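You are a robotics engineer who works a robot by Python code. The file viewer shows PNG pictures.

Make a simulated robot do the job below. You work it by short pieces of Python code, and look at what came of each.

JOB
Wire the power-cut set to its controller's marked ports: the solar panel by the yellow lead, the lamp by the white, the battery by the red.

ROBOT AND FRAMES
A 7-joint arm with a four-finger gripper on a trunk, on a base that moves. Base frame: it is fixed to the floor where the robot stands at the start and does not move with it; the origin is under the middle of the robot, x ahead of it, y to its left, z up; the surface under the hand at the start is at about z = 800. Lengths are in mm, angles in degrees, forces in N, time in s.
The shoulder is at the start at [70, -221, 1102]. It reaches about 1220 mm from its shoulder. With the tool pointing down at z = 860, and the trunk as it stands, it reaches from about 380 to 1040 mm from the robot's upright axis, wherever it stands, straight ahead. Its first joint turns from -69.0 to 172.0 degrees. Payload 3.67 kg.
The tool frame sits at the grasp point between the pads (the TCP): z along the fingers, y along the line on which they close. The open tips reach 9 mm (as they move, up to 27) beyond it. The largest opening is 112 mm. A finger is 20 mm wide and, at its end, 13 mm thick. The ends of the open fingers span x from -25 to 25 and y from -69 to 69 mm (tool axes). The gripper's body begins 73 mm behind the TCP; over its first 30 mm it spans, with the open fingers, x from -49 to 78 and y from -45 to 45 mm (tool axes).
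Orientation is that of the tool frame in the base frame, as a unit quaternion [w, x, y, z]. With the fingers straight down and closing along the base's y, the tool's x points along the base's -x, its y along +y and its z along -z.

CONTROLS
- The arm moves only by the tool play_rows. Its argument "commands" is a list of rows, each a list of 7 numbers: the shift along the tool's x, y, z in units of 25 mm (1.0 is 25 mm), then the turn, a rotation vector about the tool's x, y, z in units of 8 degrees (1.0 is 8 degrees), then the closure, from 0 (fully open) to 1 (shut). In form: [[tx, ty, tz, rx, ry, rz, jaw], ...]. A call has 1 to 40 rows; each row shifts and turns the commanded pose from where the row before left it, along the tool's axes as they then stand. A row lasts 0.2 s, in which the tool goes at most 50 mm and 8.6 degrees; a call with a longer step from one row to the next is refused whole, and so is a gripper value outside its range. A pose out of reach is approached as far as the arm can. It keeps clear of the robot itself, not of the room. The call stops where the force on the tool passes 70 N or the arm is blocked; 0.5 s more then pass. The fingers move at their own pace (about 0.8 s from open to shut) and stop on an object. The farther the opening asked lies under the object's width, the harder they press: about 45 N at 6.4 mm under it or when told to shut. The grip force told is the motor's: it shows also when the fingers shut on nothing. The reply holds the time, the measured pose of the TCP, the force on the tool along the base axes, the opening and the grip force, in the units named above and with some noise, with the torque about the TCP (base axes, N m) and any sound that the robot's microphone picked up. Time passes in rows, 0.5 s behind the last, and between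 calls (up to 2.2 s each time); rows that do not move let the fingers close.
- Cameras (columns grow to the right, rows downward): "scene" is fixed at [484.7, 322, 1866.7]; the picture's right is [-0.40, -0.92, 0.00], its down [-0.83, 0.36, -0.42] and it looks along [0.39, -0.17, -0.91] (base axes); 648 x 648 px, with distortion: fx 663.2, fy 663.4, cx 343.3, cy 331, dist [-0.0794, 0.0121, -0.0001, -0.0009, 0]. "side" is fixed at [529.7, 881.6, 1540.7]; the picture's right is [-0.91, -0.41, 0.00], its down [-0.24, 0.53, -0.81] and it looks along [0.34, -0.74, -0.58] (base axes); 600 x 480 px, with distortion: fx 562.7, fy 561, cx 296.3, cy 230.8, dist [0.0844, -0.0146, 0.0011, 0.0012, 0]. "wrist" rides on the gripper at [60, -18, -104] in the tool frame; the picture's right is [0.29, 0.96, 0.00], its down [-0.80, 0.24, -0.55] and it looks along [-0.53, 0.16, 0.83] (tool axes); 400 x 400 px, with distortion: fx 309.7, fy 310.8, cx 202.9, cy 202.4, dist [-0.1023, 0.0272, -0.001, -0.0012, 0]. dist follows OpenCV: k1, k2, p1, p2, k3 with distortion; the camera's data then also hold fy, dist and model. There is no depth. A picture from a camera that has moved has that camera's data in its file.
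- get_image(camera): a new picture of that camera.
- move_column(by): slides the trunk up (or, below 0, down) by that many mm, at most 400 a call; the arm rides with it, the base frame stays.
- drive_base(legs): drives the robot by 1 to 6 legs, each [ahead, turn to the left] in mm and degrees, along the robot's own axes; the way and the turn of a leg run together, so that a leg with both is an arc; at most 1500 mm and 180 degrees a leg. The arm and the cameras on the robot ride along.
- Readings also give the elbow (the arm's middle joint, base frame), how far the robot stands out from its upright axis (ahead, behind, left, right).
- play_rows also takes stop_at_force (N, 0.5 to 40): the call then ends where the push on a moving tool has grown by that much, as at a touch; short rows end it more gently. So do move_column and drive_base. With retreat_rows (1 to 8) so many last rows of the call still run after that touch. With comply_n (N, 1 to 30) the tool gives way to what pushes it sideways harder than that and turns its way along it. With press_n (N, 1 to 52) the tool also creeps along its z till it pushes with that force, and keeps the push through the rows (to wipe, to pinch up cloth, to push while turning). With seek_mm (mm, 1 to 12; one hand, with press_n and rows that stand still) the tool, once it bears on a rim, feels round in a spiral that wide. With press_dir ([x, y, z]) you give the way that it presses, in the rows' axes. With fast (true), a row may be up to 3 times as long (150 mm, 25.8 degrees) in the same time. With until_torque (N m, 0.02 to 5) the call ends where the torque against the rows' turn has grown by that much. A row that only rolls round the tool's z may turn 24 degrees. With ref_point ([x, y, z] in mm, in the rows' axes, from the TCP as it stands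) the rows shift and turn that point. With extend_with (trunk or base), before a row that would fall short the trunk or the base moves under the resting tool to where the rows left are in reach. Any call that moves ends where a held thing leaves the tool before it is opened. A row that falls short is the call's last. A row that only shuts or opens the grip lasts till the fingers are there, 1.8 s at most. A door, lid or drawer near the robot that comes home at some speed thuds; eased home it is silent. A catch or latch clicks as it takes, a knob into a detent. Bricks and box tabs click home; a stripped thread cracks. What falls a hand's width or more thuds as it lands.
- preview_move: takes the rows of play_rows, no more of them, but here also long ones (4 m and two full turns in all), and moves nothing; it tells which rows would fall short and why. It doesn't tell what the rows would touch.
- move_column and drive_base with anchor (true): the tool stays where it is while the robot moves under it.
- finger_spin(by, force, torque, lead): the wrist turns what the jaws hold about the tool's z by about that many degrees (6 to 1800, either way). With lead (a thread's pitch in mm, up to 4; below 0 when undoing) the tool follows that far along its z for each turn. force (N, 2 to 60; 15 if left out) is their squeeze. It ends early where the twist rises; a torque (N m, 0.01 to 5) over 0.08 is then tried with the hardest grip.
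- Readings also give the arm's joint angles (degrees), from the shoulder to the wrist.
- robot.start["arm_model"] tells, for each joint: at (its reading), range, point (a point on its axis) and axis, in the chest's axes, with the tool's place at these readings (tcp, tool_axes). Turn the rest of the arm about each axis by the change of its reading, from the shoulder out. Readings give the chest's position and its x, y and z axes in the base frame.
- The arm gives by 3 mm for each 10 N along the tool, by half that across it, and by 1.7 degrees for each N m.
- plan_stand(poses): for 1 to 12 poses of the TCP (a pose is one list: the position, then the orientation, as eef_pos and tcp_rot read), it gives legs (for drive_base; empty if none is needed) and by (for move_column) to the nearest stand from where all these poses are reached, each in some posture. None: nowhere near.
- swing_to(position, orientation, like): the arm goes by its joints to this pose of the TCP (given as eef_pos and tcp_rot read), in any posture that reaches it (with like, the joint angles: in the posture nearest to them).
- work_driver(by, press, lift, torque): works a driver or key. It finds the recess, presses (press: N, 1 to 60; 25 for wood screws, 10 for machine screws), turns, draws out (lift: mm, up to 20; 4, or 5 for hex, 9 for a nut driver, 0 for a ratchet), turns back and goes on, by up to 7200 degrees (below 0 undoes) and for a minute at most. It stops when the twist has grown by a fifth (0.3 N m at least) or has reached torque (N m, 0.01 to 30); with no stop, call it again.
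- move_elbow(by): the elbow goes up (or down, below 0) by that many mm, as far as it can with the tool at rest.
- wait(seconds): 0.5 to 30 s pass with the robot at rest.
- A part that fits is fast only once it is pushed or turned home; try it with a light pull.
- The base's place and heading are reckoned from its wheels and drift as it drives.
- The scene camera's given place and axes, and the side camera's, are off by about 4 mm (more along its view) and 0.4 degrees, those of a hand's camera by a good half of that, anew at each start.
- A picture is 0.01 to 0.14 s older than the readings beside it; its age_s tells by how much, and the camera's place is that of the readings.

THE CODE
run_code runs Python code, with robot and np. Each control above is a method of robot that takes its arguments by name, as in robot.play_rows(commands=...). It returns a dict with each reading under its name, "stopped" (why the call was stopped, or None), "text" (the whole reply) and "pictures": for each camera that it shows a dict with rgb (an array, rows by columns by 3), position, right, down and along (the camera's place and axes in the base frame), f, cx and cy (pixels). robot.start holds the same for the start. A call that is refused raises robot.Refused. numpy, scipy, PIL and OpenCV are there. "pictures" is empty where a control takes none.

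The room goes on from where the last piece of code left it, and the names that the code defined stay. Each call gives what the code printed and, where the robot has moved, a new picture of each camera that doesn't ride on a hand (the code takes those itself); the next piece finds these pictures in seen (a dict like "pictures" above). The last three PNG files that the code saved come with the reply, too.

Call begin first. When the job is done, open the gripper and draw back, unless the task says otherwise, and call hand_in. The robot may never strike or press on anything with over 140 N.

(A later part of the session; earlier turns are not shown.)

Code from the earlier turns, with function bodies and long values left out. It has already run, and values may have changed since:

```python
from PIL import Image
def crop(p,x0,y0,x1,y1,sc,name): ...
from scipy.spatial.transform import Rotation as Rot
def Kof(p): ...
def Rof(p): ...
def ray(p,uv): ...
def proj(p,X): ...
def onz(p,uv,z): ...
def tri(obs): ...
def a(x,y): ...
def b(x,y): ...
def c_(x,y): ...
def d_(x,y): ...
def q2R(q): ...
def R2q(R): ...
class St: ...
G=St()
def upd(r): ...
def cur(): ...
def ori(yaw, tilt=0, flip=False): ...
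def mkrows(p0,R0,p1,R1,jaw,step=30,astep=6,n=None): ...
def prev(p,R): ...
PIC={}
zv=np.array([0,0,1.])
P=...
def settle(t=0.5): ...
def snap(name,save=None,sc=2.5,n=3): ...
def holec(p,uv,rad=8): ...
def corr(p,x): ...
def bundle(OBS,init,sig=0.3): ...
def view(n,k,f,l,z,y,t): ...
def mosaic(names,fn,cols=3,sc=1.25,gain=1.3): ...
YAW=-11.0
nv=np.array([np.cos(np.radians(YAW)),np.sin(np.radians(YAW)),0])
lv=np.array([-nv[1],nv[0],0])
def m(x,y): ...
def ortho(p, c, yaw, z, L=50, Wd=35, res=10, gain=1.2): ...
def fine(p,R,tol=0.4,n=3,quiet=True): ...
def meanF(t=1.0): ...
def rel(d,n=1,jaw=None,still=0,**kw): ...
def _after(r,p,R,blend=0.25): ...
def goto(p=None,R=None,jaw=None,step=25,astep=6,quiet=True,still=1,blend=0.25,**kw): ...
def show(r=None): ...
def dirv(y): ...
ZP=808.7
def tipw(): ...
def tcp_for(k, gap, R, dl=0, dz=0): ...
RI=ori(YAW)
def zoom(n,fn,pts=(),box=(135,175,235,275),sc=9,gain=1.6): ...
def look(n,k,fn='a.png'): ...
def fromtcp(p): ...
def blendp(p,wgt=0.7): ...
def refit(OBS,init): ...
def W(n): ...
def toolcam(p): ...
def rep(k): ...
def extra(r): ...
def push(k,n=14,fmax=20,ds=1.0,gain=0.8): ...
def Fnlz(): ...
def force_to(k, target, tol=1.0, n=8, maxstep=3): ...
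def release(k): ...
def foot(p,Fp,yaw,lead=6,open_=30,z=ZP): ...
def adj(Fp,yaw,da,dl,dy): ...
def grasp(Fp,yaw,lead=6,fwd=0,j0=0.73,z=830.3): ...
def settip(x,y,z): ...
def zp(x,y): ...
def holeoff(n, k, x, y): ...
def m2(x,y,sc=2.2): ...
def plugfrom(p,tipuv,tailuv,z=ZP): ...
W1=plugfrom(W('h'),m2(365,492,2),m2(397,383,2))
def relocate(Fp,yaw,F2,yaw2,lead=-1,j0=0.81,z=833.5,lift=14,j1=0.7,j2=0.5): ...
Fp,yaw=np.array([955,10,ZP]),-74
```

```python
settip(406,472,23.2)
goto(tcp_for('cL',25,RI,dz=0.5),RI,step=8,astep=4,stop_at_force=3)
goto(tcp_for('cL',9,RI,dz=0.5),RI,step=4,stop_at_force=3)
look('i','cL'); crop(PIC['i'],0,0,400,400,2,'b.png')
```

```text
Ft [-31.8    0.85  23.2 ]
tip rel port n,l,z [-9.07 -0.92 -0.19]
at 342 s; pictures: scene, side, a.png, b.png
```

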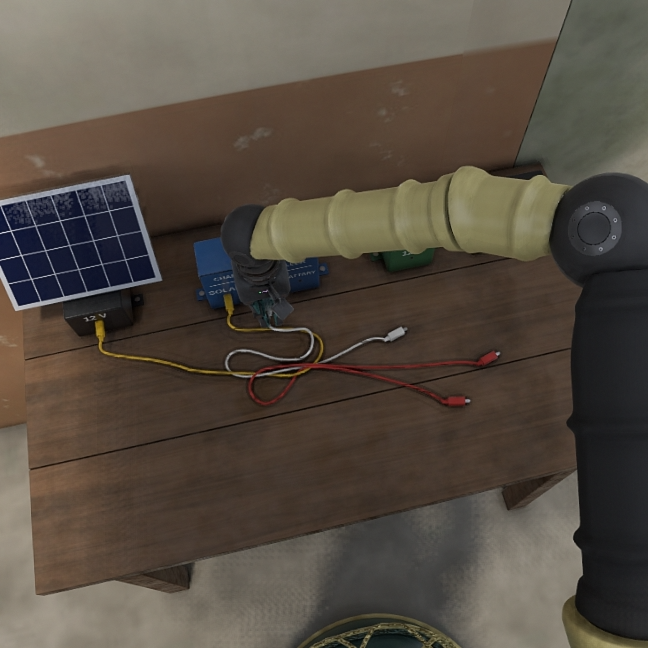

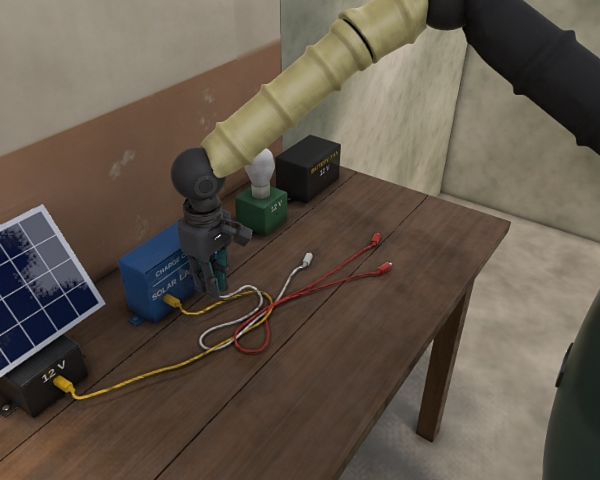

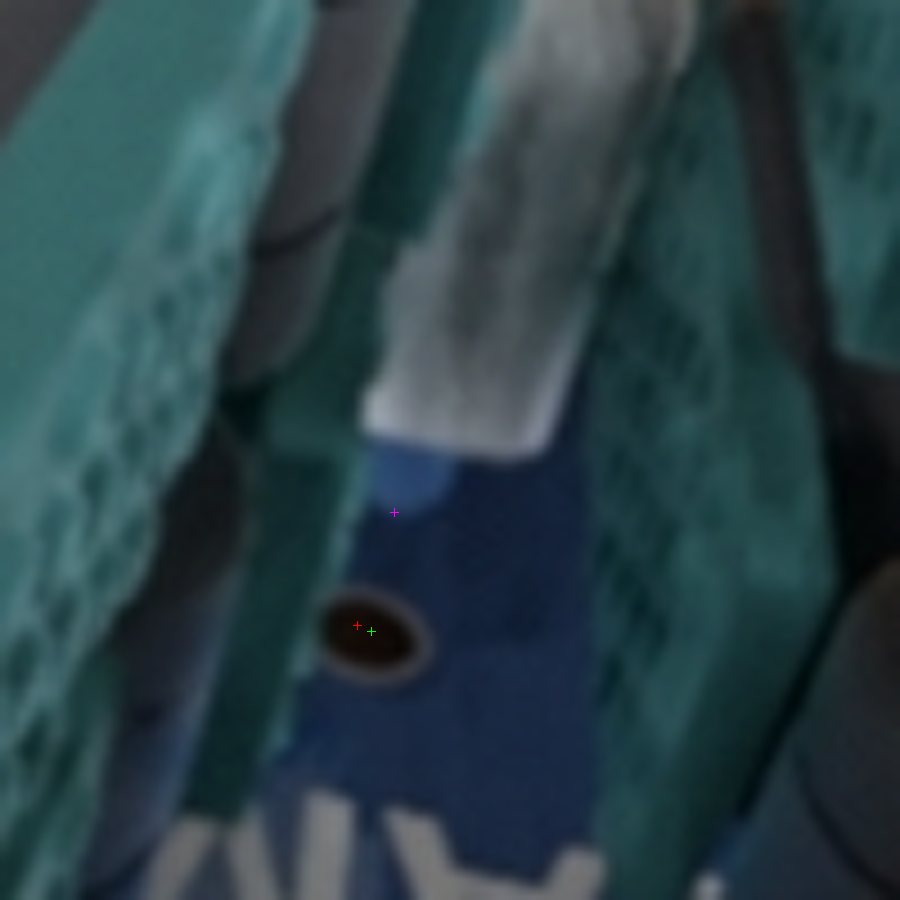

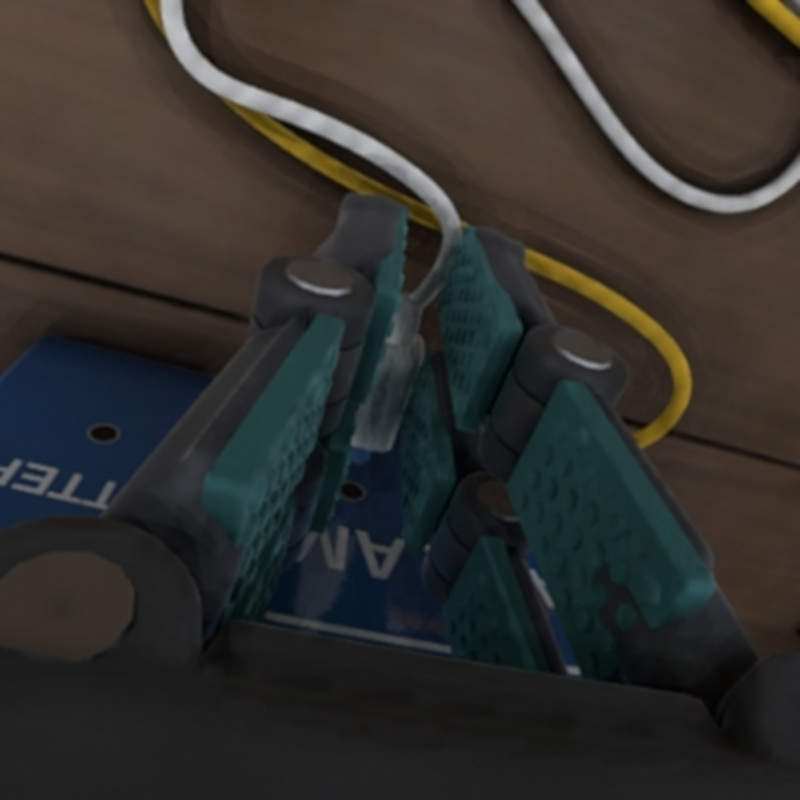

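```python
e=holeoff('i','cL',369,637)
goto(G.cp+(e[0]-2)*nv+e[1]*lv+e[2]*zv,RI,step=2,blend=0,still=3); rep('cL')
push('cL',n=24,fmax=20)
look('i2','cL')
```

```text
hole from tip n,l,z [9.07 0.83 1.16]
  tip n,l,z [-1.88  1.9   1.31] F n,l,z [ 0.15 -0.24 -0.35] w 13.2
  tip n,l,z [-0.93 -0.36  1.01] F n,l,z [ 0.3  -0.08  0.  ] w 13.2
  tip n,l,z [ 0.96  0.6  -0.27] F n,l,z [ 0.02 -1.53 -0.34] w 13.2
  tip n,l,z [ 1.02  0.55 -0.29] F n,l,z [-0.38 -0.8   0.09] w 13.2
  tip n,l,z [ 1.04  1.55 -0.09] F n,l,z [-1.37  0.43  1.06] w 13.2
  tip n,l,z [1.52 1.12 0.75] F n,l,z [-2.66 -0.15 -1.45] w 13.2
  tip n,l,z [1.81 1.06 0.77] F n,l,z [-3.3   0.25 -1.88] w 13.2
  tip n,l,z [ 3.83 -0.27 -0.05] F n,l,z [-4.66 -0.73  0.04] w 13.2
  tip n,l,z [ 4.21 -0.17 -0.14] F n,l,z [-5.57  0.44  0.04] w 13.2
  tip n,l,z [4.47 1.78 1.18] F n,l,z [-6.82 -1.01  0.6 ] w 13.2
  tip n,l,z [4.9  1.67 1.18] F n,l,z [-8.4   0.91  0.57] w 13.2
  tip n,l,z [6.23 0.04 1.39] F n,l,z [-9.35 -0.48  0.49] w 13.2
  tip n,l,z [6.14 1.1  0.62] F n,l,z [-11.78  -0.63   0.49] w 13.2
  tip n,l,z [7.23 1.33 0.78] F n,l,z [-9.07  0.08 -0.27] w 13.2
  tip n,l,z [9.48 0.11 0.08] F n,l,z [-8.76 -0.56 -0.16] w 13.2
     ['heard: snap']
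  tip n,l,z [ 9.27  0.17 -0.12] F n,l,z [-9.26 -0.52 -0.21] w 13.2
  tip n,l,z [ 9.43  0.19 -0.2 ] F n,l,z [-13.14  -0.5    1.9 ] w 13.2
  tip n,l,z [ 9.44  0.16 -0.26] F n,l,z [-15.96  -0.63   0.26] w 13.2
  tip n,l,z [ 9.54  0.17 -0.16] F n,l,z [-19.11  -0.14   0.38] w 13.2
  tip n,l,z [ 9.54  0.17 -0.16] F n,l,z [-19.45   0.09   0.88] w 13.2
  tip n,l,z [ 9.49  0.13 -0.14] F n,l,z [-21.78  -0.27   1.01] w 13.2
force limit
tip rel port n,l,z [ 9.49  0.13 -0.14]
at 362 s; pictures: scene, side, a.png
```

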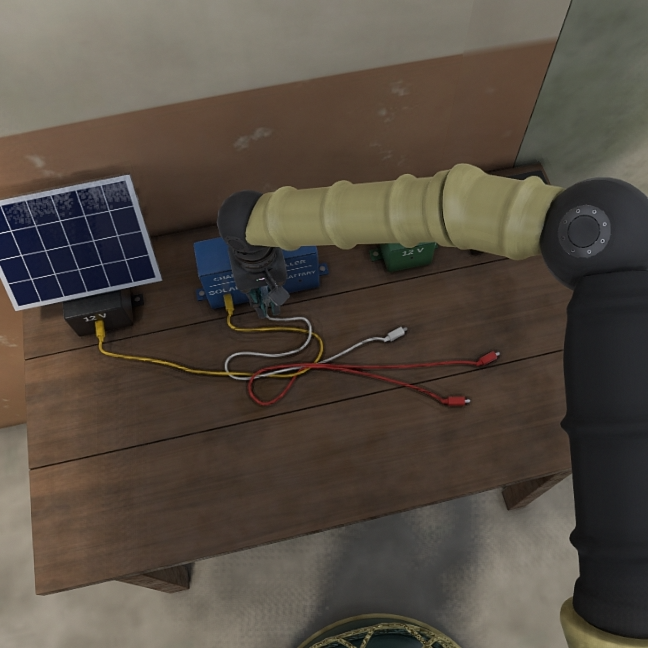

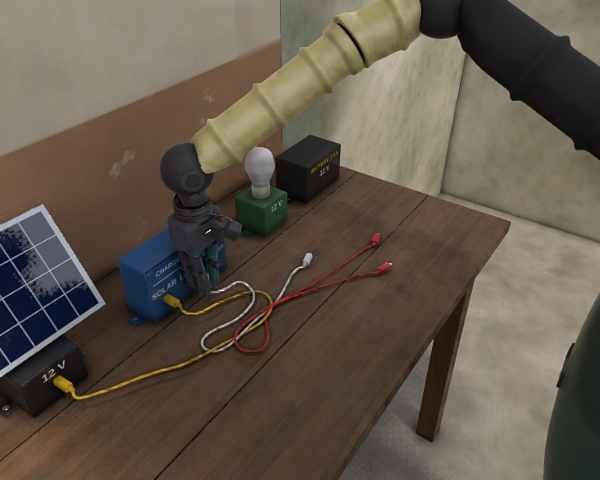

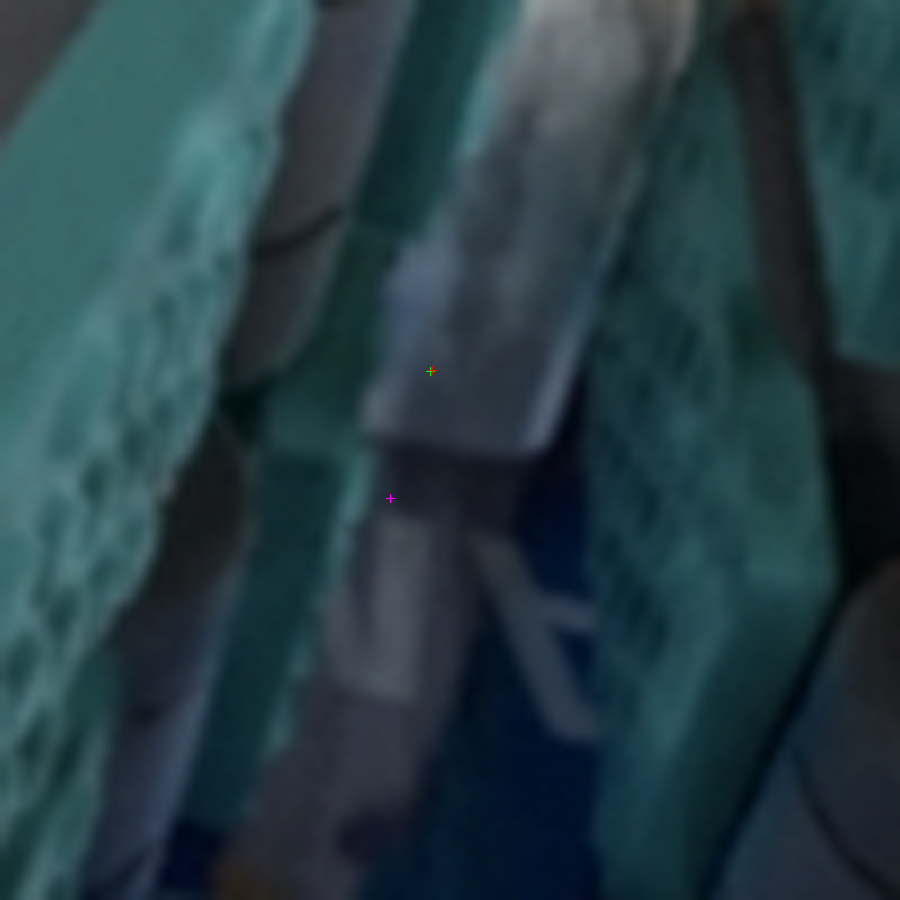

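```python
force_to('cL',3)
force_to('cL',-14,tol=2)
force_to('cL',-1)
release('cL')
snap('o3')
goto(P['cL']-120*nv+100*zv-60*lv,ori(YAW),jaw=0)
goto(P['la']-110*nv+150*zv,ori(YAW,20)); snap('u0')
goto(P['la']-60*nv+150*zv+130*lv,ori(YAW-55,20)); snap('u1')
mosaic(['o3','u0','u1'],'a.png',3,1.6,1.1)
```

```text
tip n,l,z [ 9.45  0.18 -0.02] F n,l,z [ 3.06 -0.12  1.07] w 13.2
  tip n,l,z [ 9.53  0.12 -0.1 ] F n,l,z [-12.39  -0.48   1.26] w 13.2
  tip n,l,z [ 9.47  0.09 -0.09] F n,l,z [-0.91  0.38  0.36] w 13.2
14.7 [-0.23, 0.59, 0.26] []
21.8 [0.08, 0.15, -0.14] []
31.2 [-0.02, 0.17, 0.14] []
at 385 s; pictures: scene, side, a.png
```

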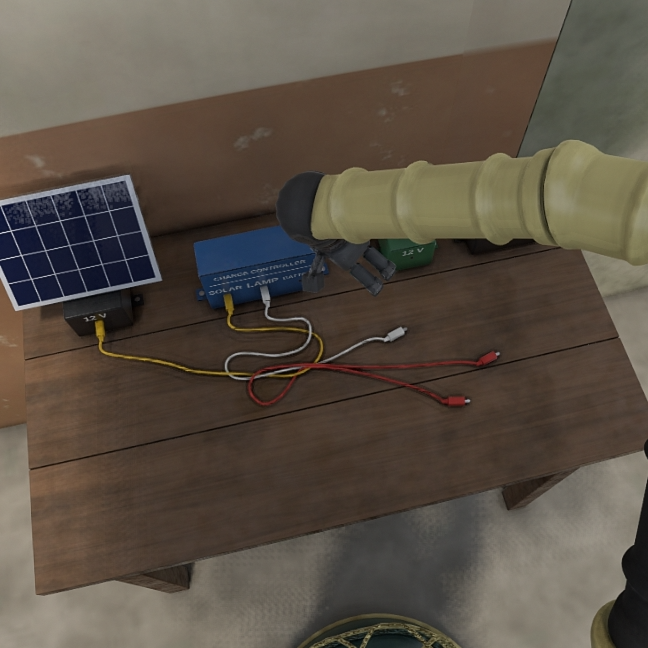

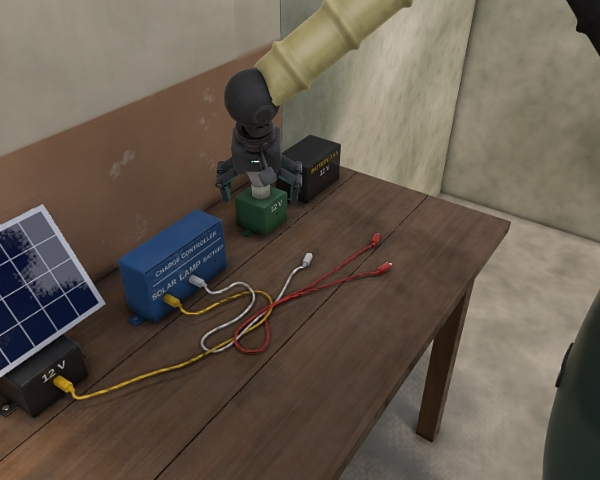

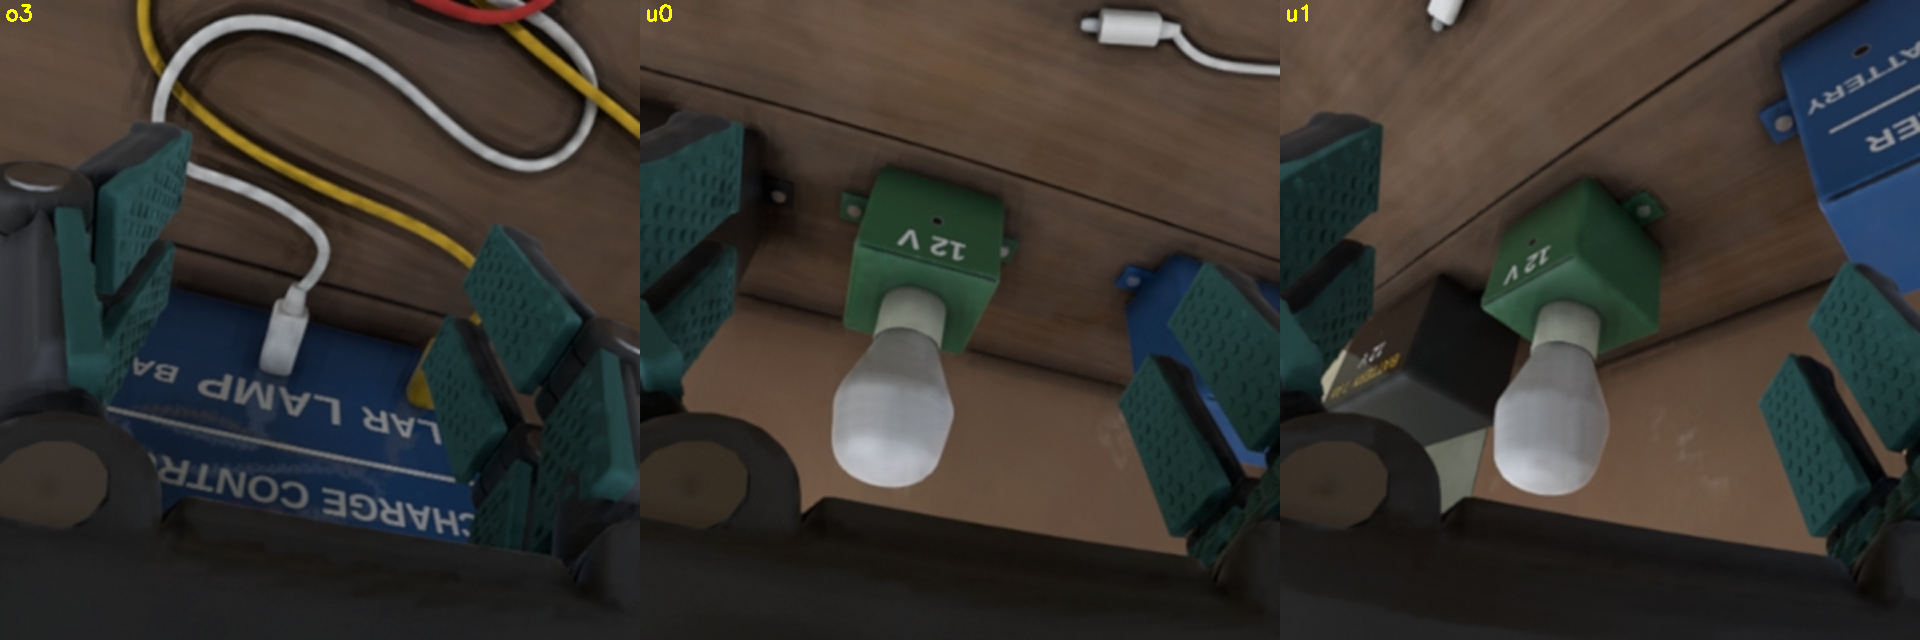

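```python
def m3(x,y): return m2(x,y,1.6)
B,e=tri([(W('u0'),m3(892,418)),(W('u1'),m3(1551,425))]); d=B-P['la']; print('bulb',B,e,'n,l,z',d@nv,d@lv,d[2],'radius',60/1.6/310*((B-W('u0')['position'])@np.array(W('u0')['along'])))
a1,e1=tri([(W('u0'),m3(858,245)),(W('u1'),m3(1484,304))]); a2,e2=tri([(W('u0'),m3(1000,281)),(W('u1'),m3(1573,251))]); print(a1,e1,a2,e2,np.degrees(np.arctan2(*(a2-a1)[[1,0]]))-90)
b1=onz(W('u0'),m3(858,245),873);b2=onz(W('u0'),m3(1000,281),873);print(b1,b2,np.degrees(np.arctan2(*(b2-b1)[[1,0]]))-90)
Fp,yaw=plugfrom(W('u0'),m3(1088,24),m3(1178,32))
goto([900,60,920],ori(-80),jaw=0.3)
goto([*(Fp-33*dirv(yaw))[:2],860],ori(yaw),jaw=0.3)
snap('h'); Image.fromarray(foot(W('h'),Fp,yaw,lead=11,open_=34)).save('b.png'); crop(PIC['h'],0,0,400,400,2,'c.png')
```

```text
bulb [1039.2   -59.8   951.38] [0.37 0.37] n,l,z 44.24734787508968 0.4271326724706715 109.24478761027456 radius 32.09009379582891
[992.21 -91.96 873.29] [0.11 0.11] [1004.84  -10.26  874.64] [0.32 0.32] -8.785248987459624
[992.65 -92.12 873.  ] [1007.07  -10.2   873.  ] -9.980976806954317
len 43.88832366678433 yaw -85.88163508973693 tip [886.8   12.89 808.7 ]
at 388 s; pictures: scene, side, b.png, c.png
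```

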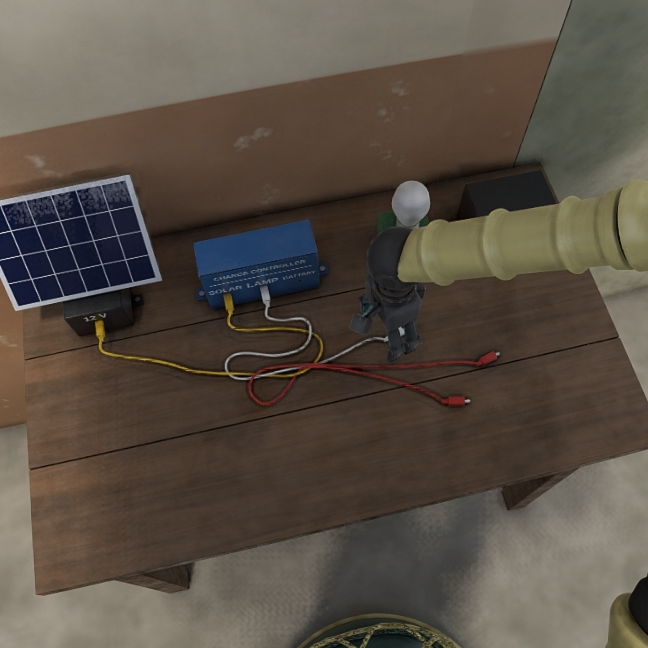

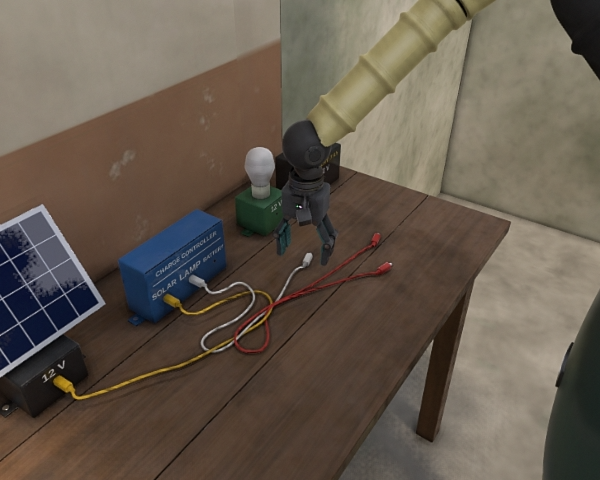

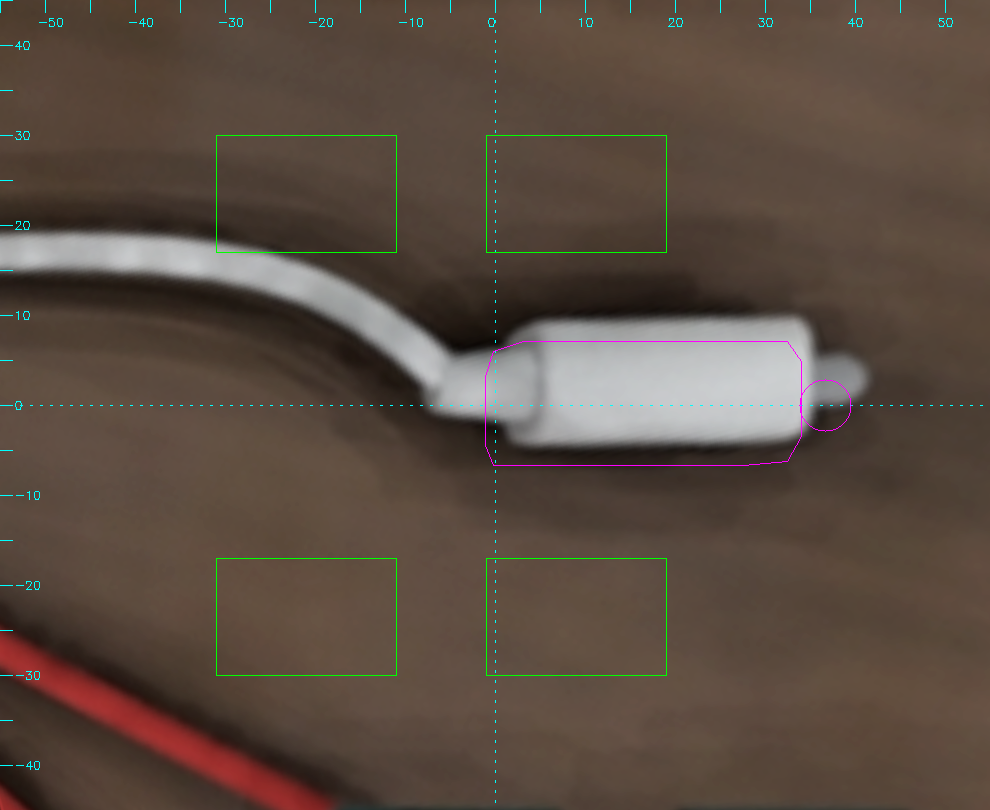

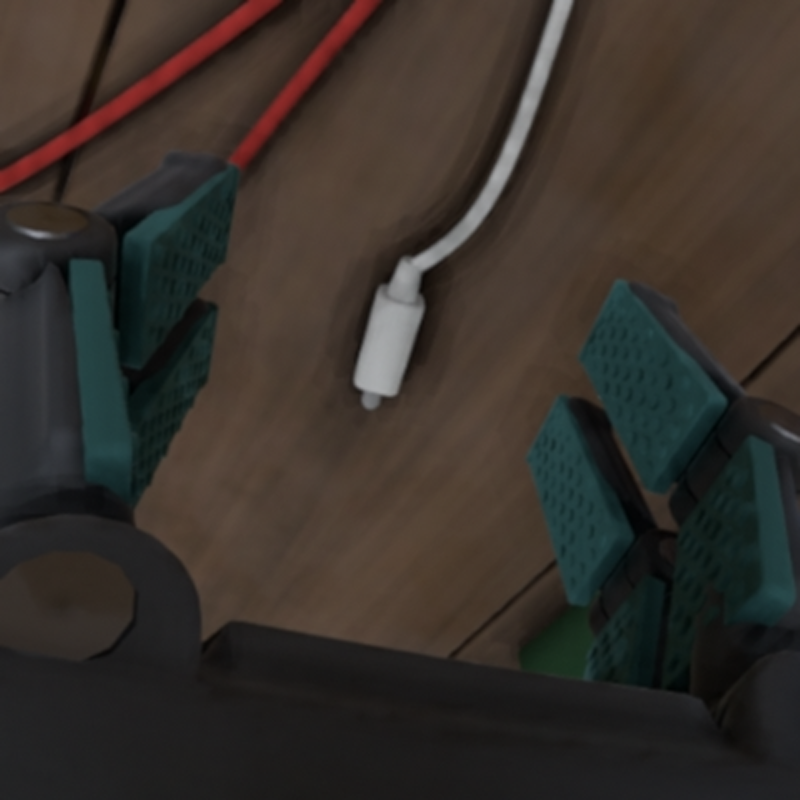

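```python
ims=[]
for n,k,z in [('l1','la',873),('l2','la',873),('b1','ba',903),('b2','ba',903)]:
    ims.append(ortho(W(n),P[k],YAW+90,z,90,20,8,gain=2.0))
Image.fromarray(np.vstack(ims)).save('a.png')
```

```text
at 388 s; pictures: a.png
```

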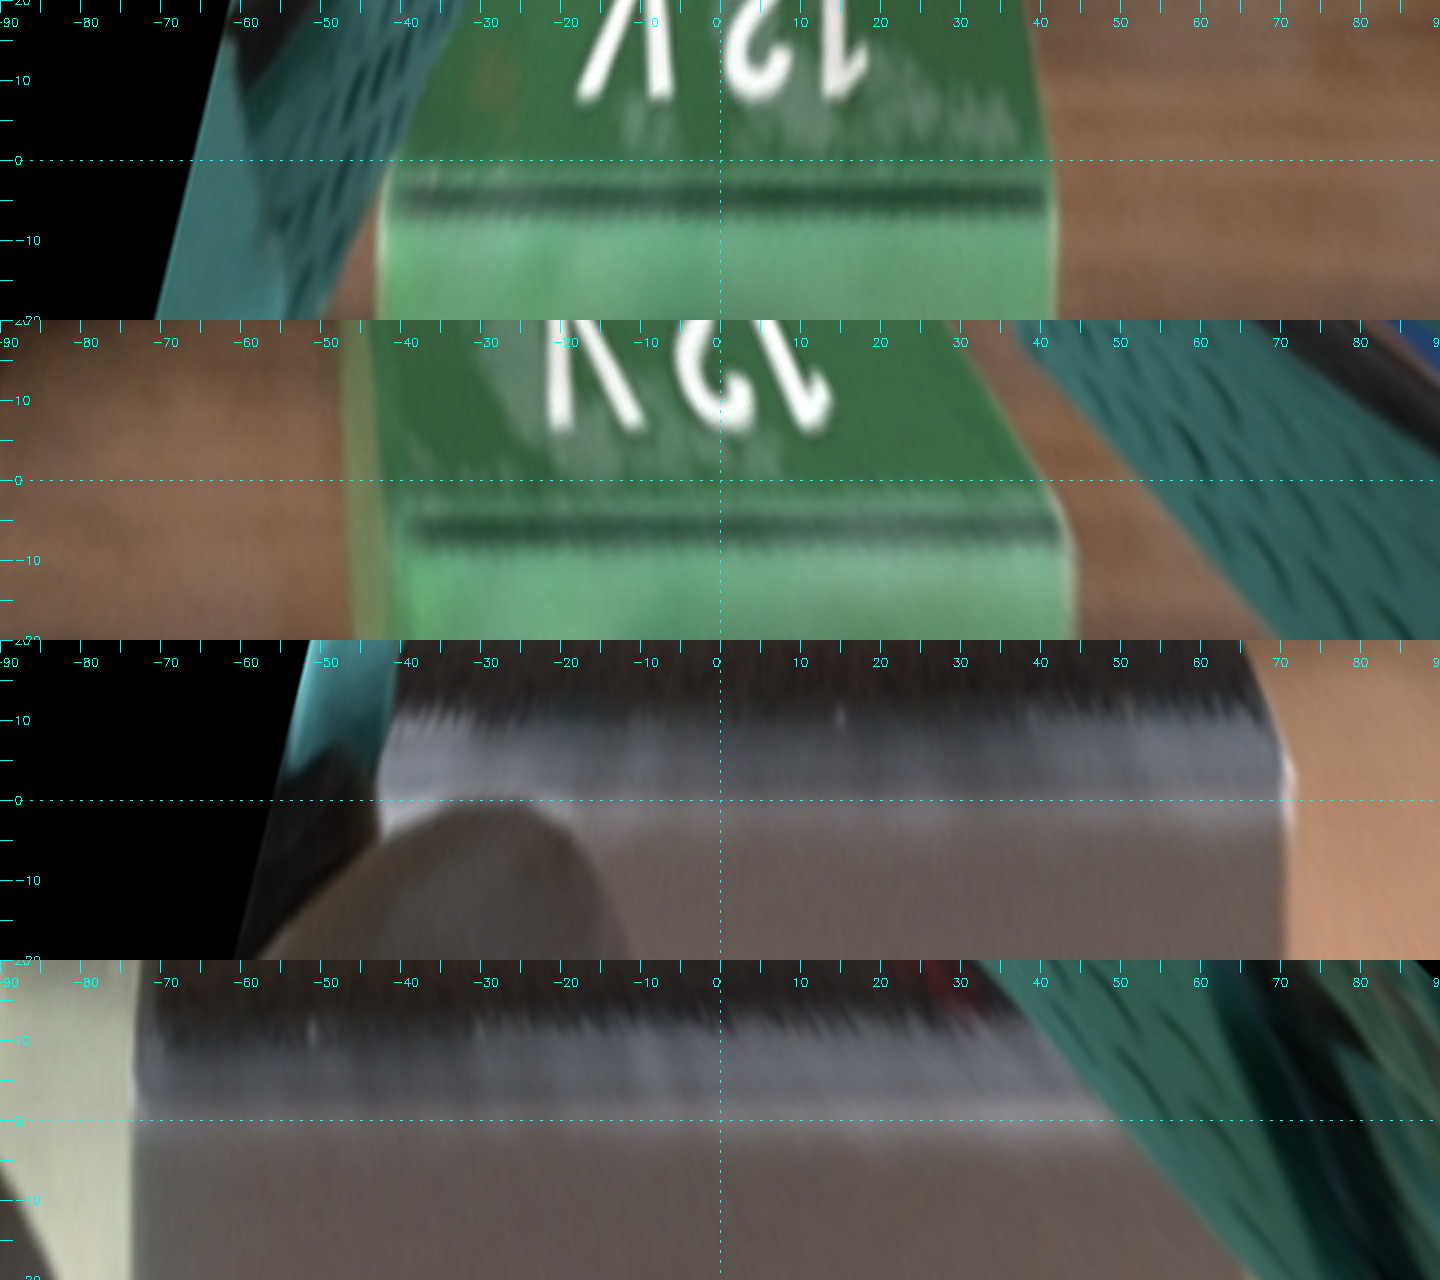

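```python
Fp,yaw=adj(Fp,yaw,1.5,2.7,0.7)
grasp(Fp,yaw,lead=10,j0=0.68)
ROLL=30
RL=Rot.from_rotvec(-ROLL*nv,degrees=True).as_matrix()@RI
print('tool z',RL[:,2], 'left comp of body dir',-RL[:,2]@lv)
print(prev(tcp_for('la',-12,RL),RL))
```

```text
t 391.1 pos [886.2, 52.5, 830.8] F [1.0, 0.6, -1.3] T [-0.02, -0.01, -0.02] w 36.4 gf 0.1
    ['mean force: [0.29, 0.18, -0.05]']
t 394.4 pos [886.4, 52.7, 830.8] F [0.3, 0.4, -0.3] T [0.02, -0.01, 0.03] w 13.3 gf 44.6
    ['mean force: [-0.06, 0.18, 0.19]']
F in tool [-34.69  -0.11  21.87]
t 396.1 pos [887.2, 52.7, 841.9] F [-0.2, -0.3, -0.6] T [0.0, 0.01, 0.0] w 13.3 gf 44.7
    ['mean force: [0.14, -0.13, -0.06]']
tool z [-0.1  -0.49 -0.87] left comp of body dir 0.5000000000000001
every row is in reach
at 396 s; pictures: scene, side, a.png, b.png
```

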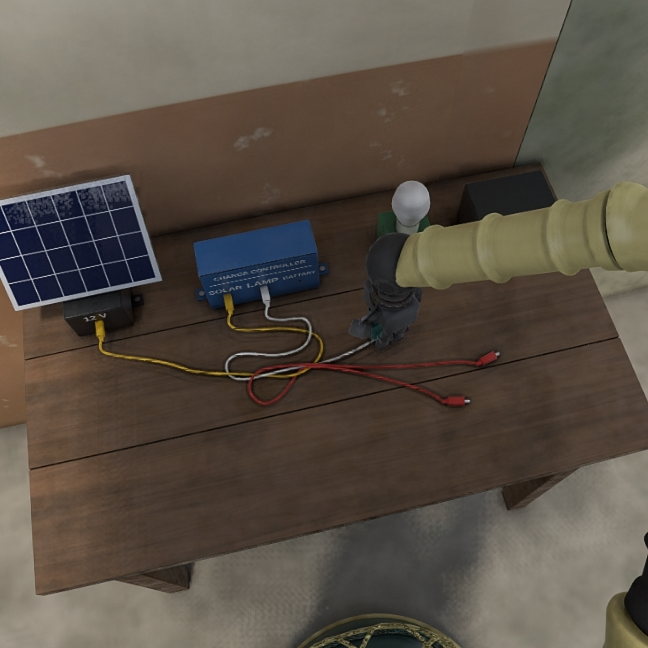

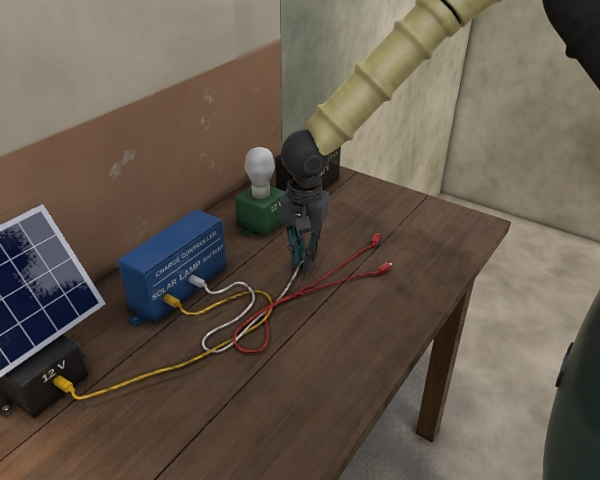

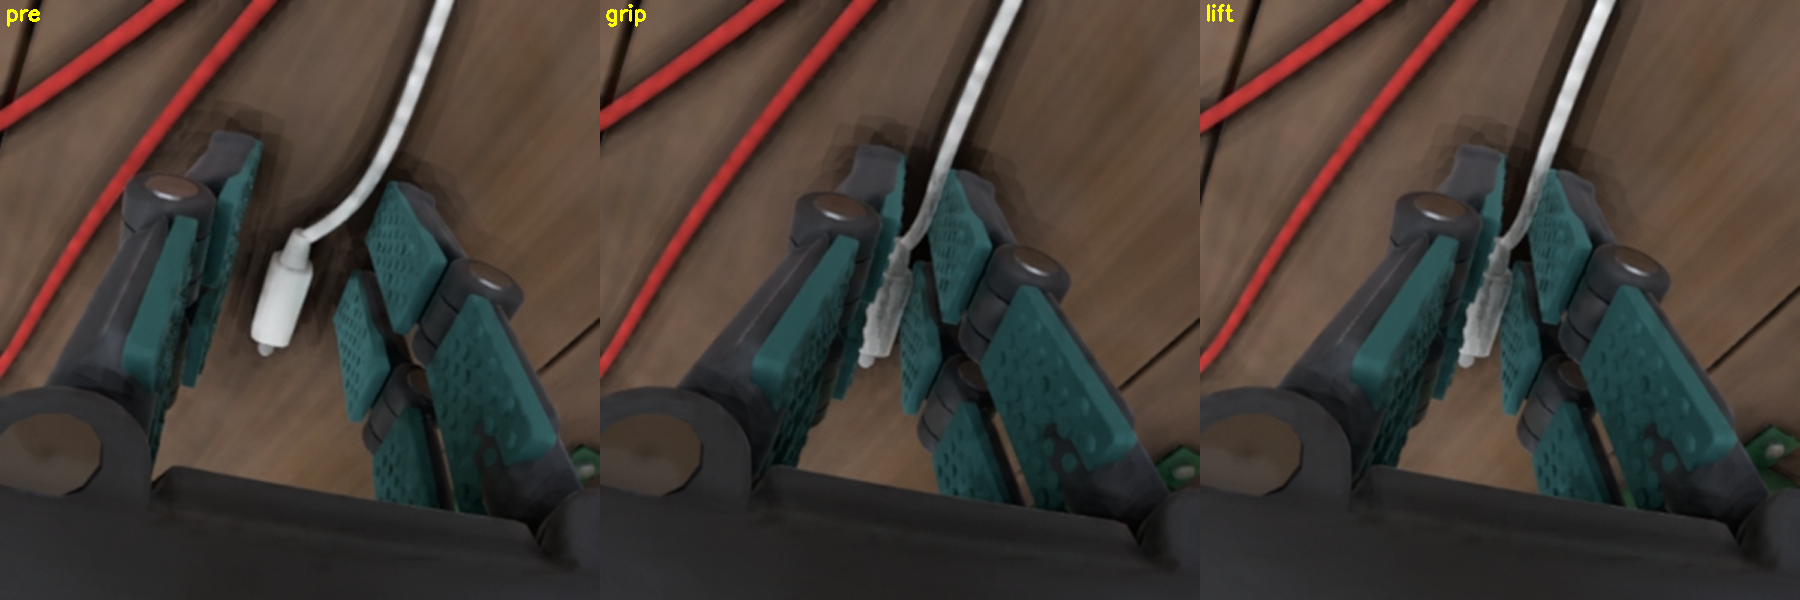

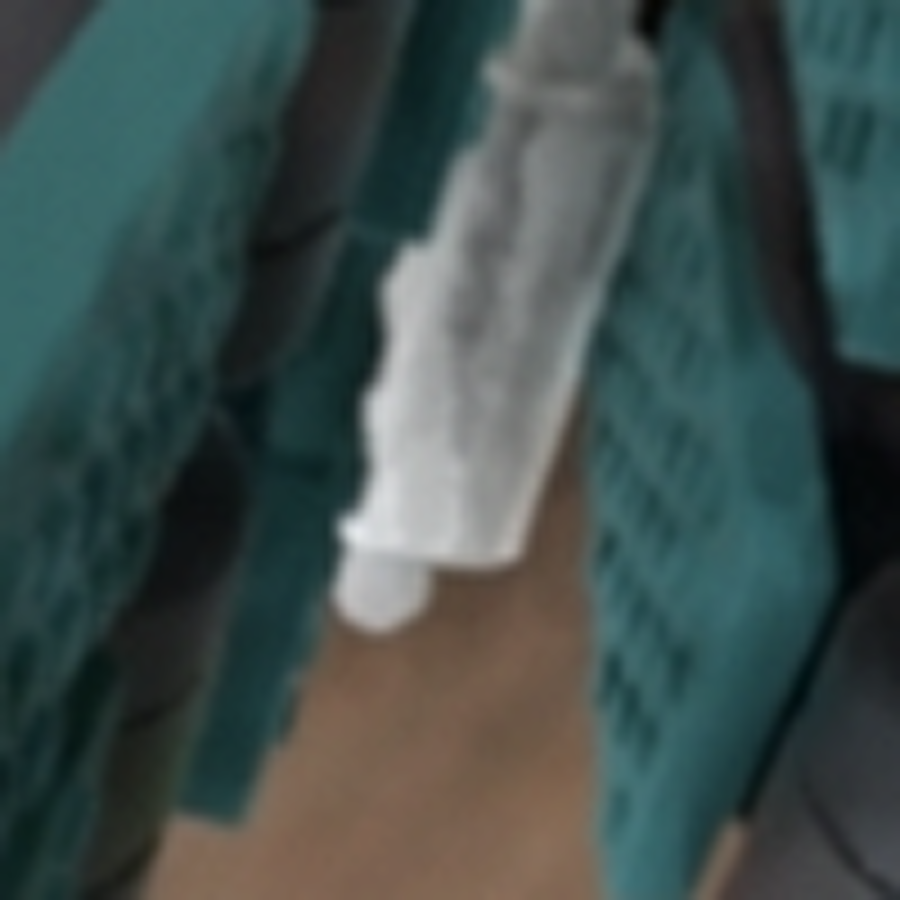

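```python
settip(382,587,22.8)
P['la']=P['la']+1.5*nv-1.0*zv
goto(tcp_for('la',55,RI,dl=25),ori(-30),step=8,astep=4,stop_at_force=3)
goto(tcp_for('la',35,RL),RL,step=6,astep=3,stop_at_force=3)
goto(tcp_for('la',10,RL),RL,step=3,stop_at_force=3)
look('i','la'); crop(PIC['i'],0,0,400,400,2,'b.png')
```

```text
Ft [-40.25   1.57  22.8 ]
tip rel port n,l,z [-9.61  0.25 -1.34]
at 405 s; pictures: scene, side, a.png, b.png
```

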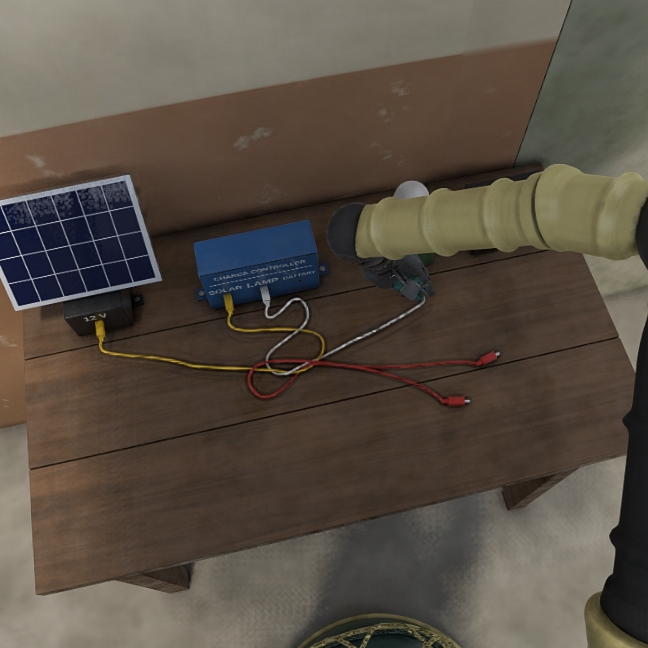

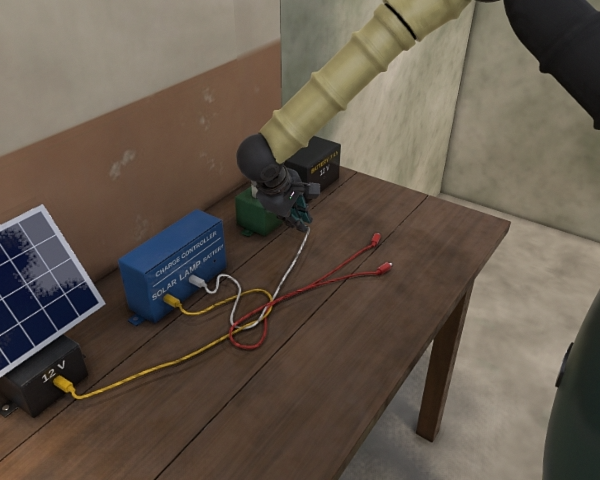

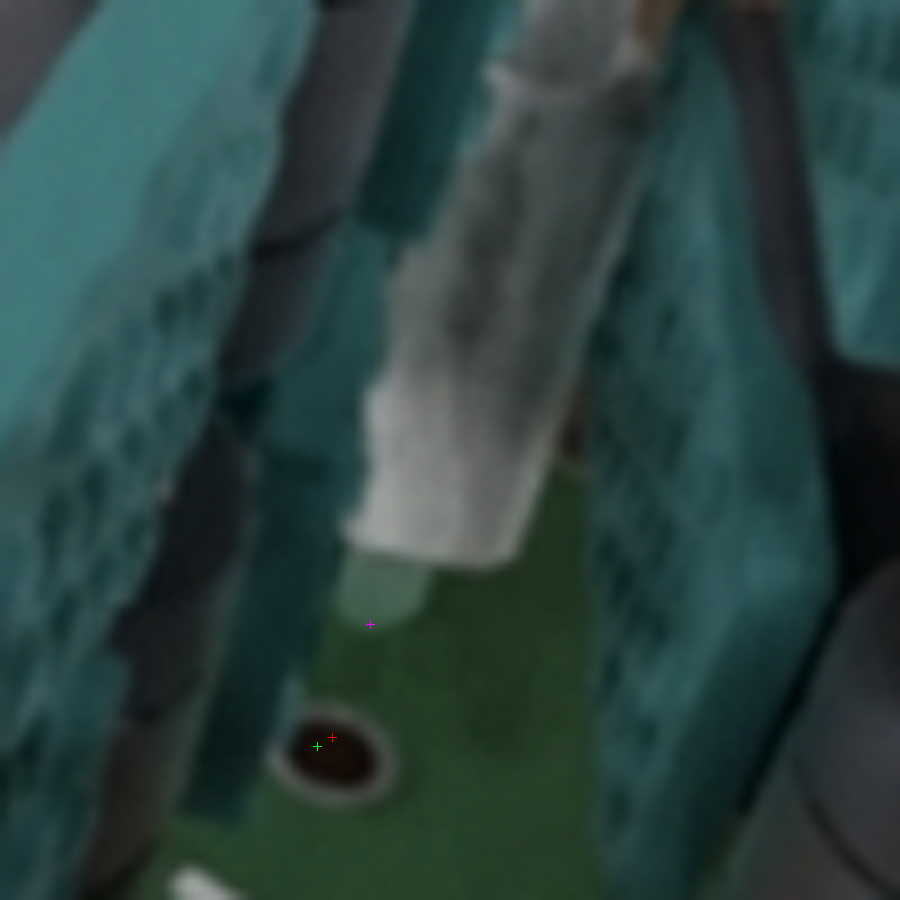

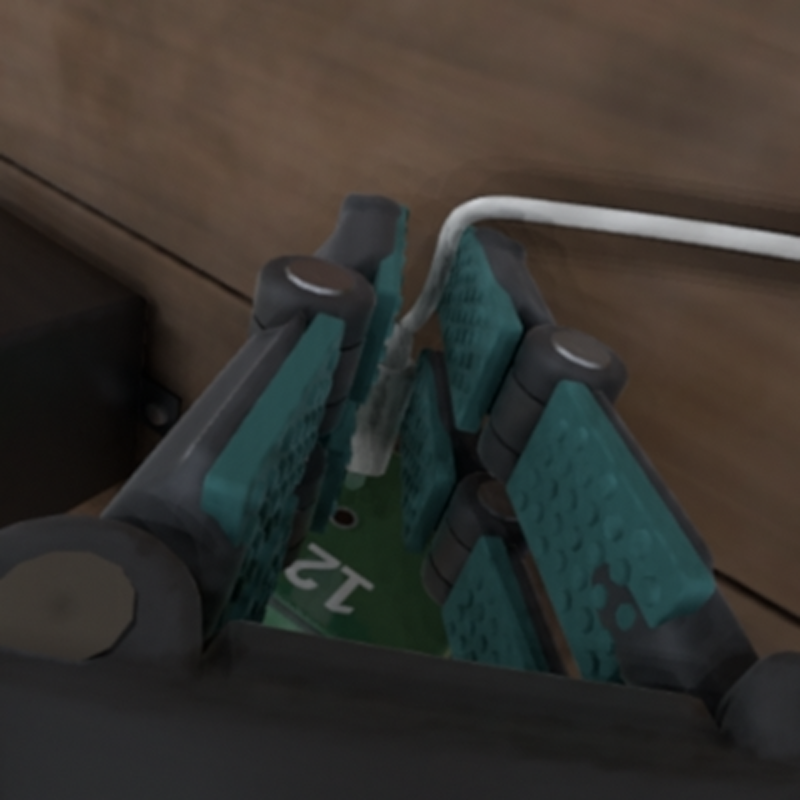

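```python
e=holeoff('i','la',333,755)
goto(G.cp+(e[0]-3)*nv+e[1]*lv+e[2]*zv,RL,step=2,blend=0,still=3); rep('la')
i1=look('i1','la',None)
push('la',n=12,fmax=12,gain=0.7)
i2=look('i2','la',None)
Image.fromarray(np.hstack([i1,i2])).save('a.png')
```

```text
hole from tip n,l,z [9.61 1.03 1.49]
  tip n,l,z [-3.69  0.85  1.3 ] F n,l,z [ 0.43  0.46 -0.11] w 12.7
tip rel port n,l,z [-3.61  0.97  1.4 ]
  tip n,l,z [-2.1   0.04  0.3 ] F n,l,z [ 0.34  0.33 -0.31] w 12.7
  tip n,l,z [-0.88  1.09  1.7 ] F n,l,z [-0.06  0.1  -0.5 ] w 12.7
  tip n,l,z [0.48 1.46 0.7 ] F n,l,z [-0.09 -0.06 -0.56] w 12.7
  tip n,l,z [1.36 2.14 1.7 ] F n,l,z [ 0.14  0.47 -0.41] w 12.7
  tip n,l,z [1.85 1.73 0.6 ] F n,l,z [-0.2   0.27 -0.22] w 12.7
  tip n,l,z [2.8  2.62 1.3 ] F n,l,z [-0.13  0.07 -0.62] w 12.7
  tip n,l,z [ 3.42  1.52 -0.1 ] F n,l,z [ 0.15  0.16 -0.2 ] w 12.7
  tip n,l,z [3.84 1.59 0.23] F n,l,z [-2.98 -0.29 -0.59] w 12.7
  tip n,l,z [ 3.71  1.71 -0.05] F n,l,z [-4.11 -0.69  1.04] w 12.7
  tip n,l,z [ 4.13  2.71 -0.25] F n,l,z [-7.28 -0.19  1.18] w 12.7
  tip n,l,z [ 4.16  2.76 -0.32] F n,l,z [-10.32  -0.37   1.46] w 12.7
  tip n,l,z [ 4.15  2.72 -0.35] F n,l,z [-13.26   0.21  -0.42] w 12.7
tip rel port n,l,z [ 4.15  2.72 -0.35]
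at 418 s; pictures: scene, side, a.png
```

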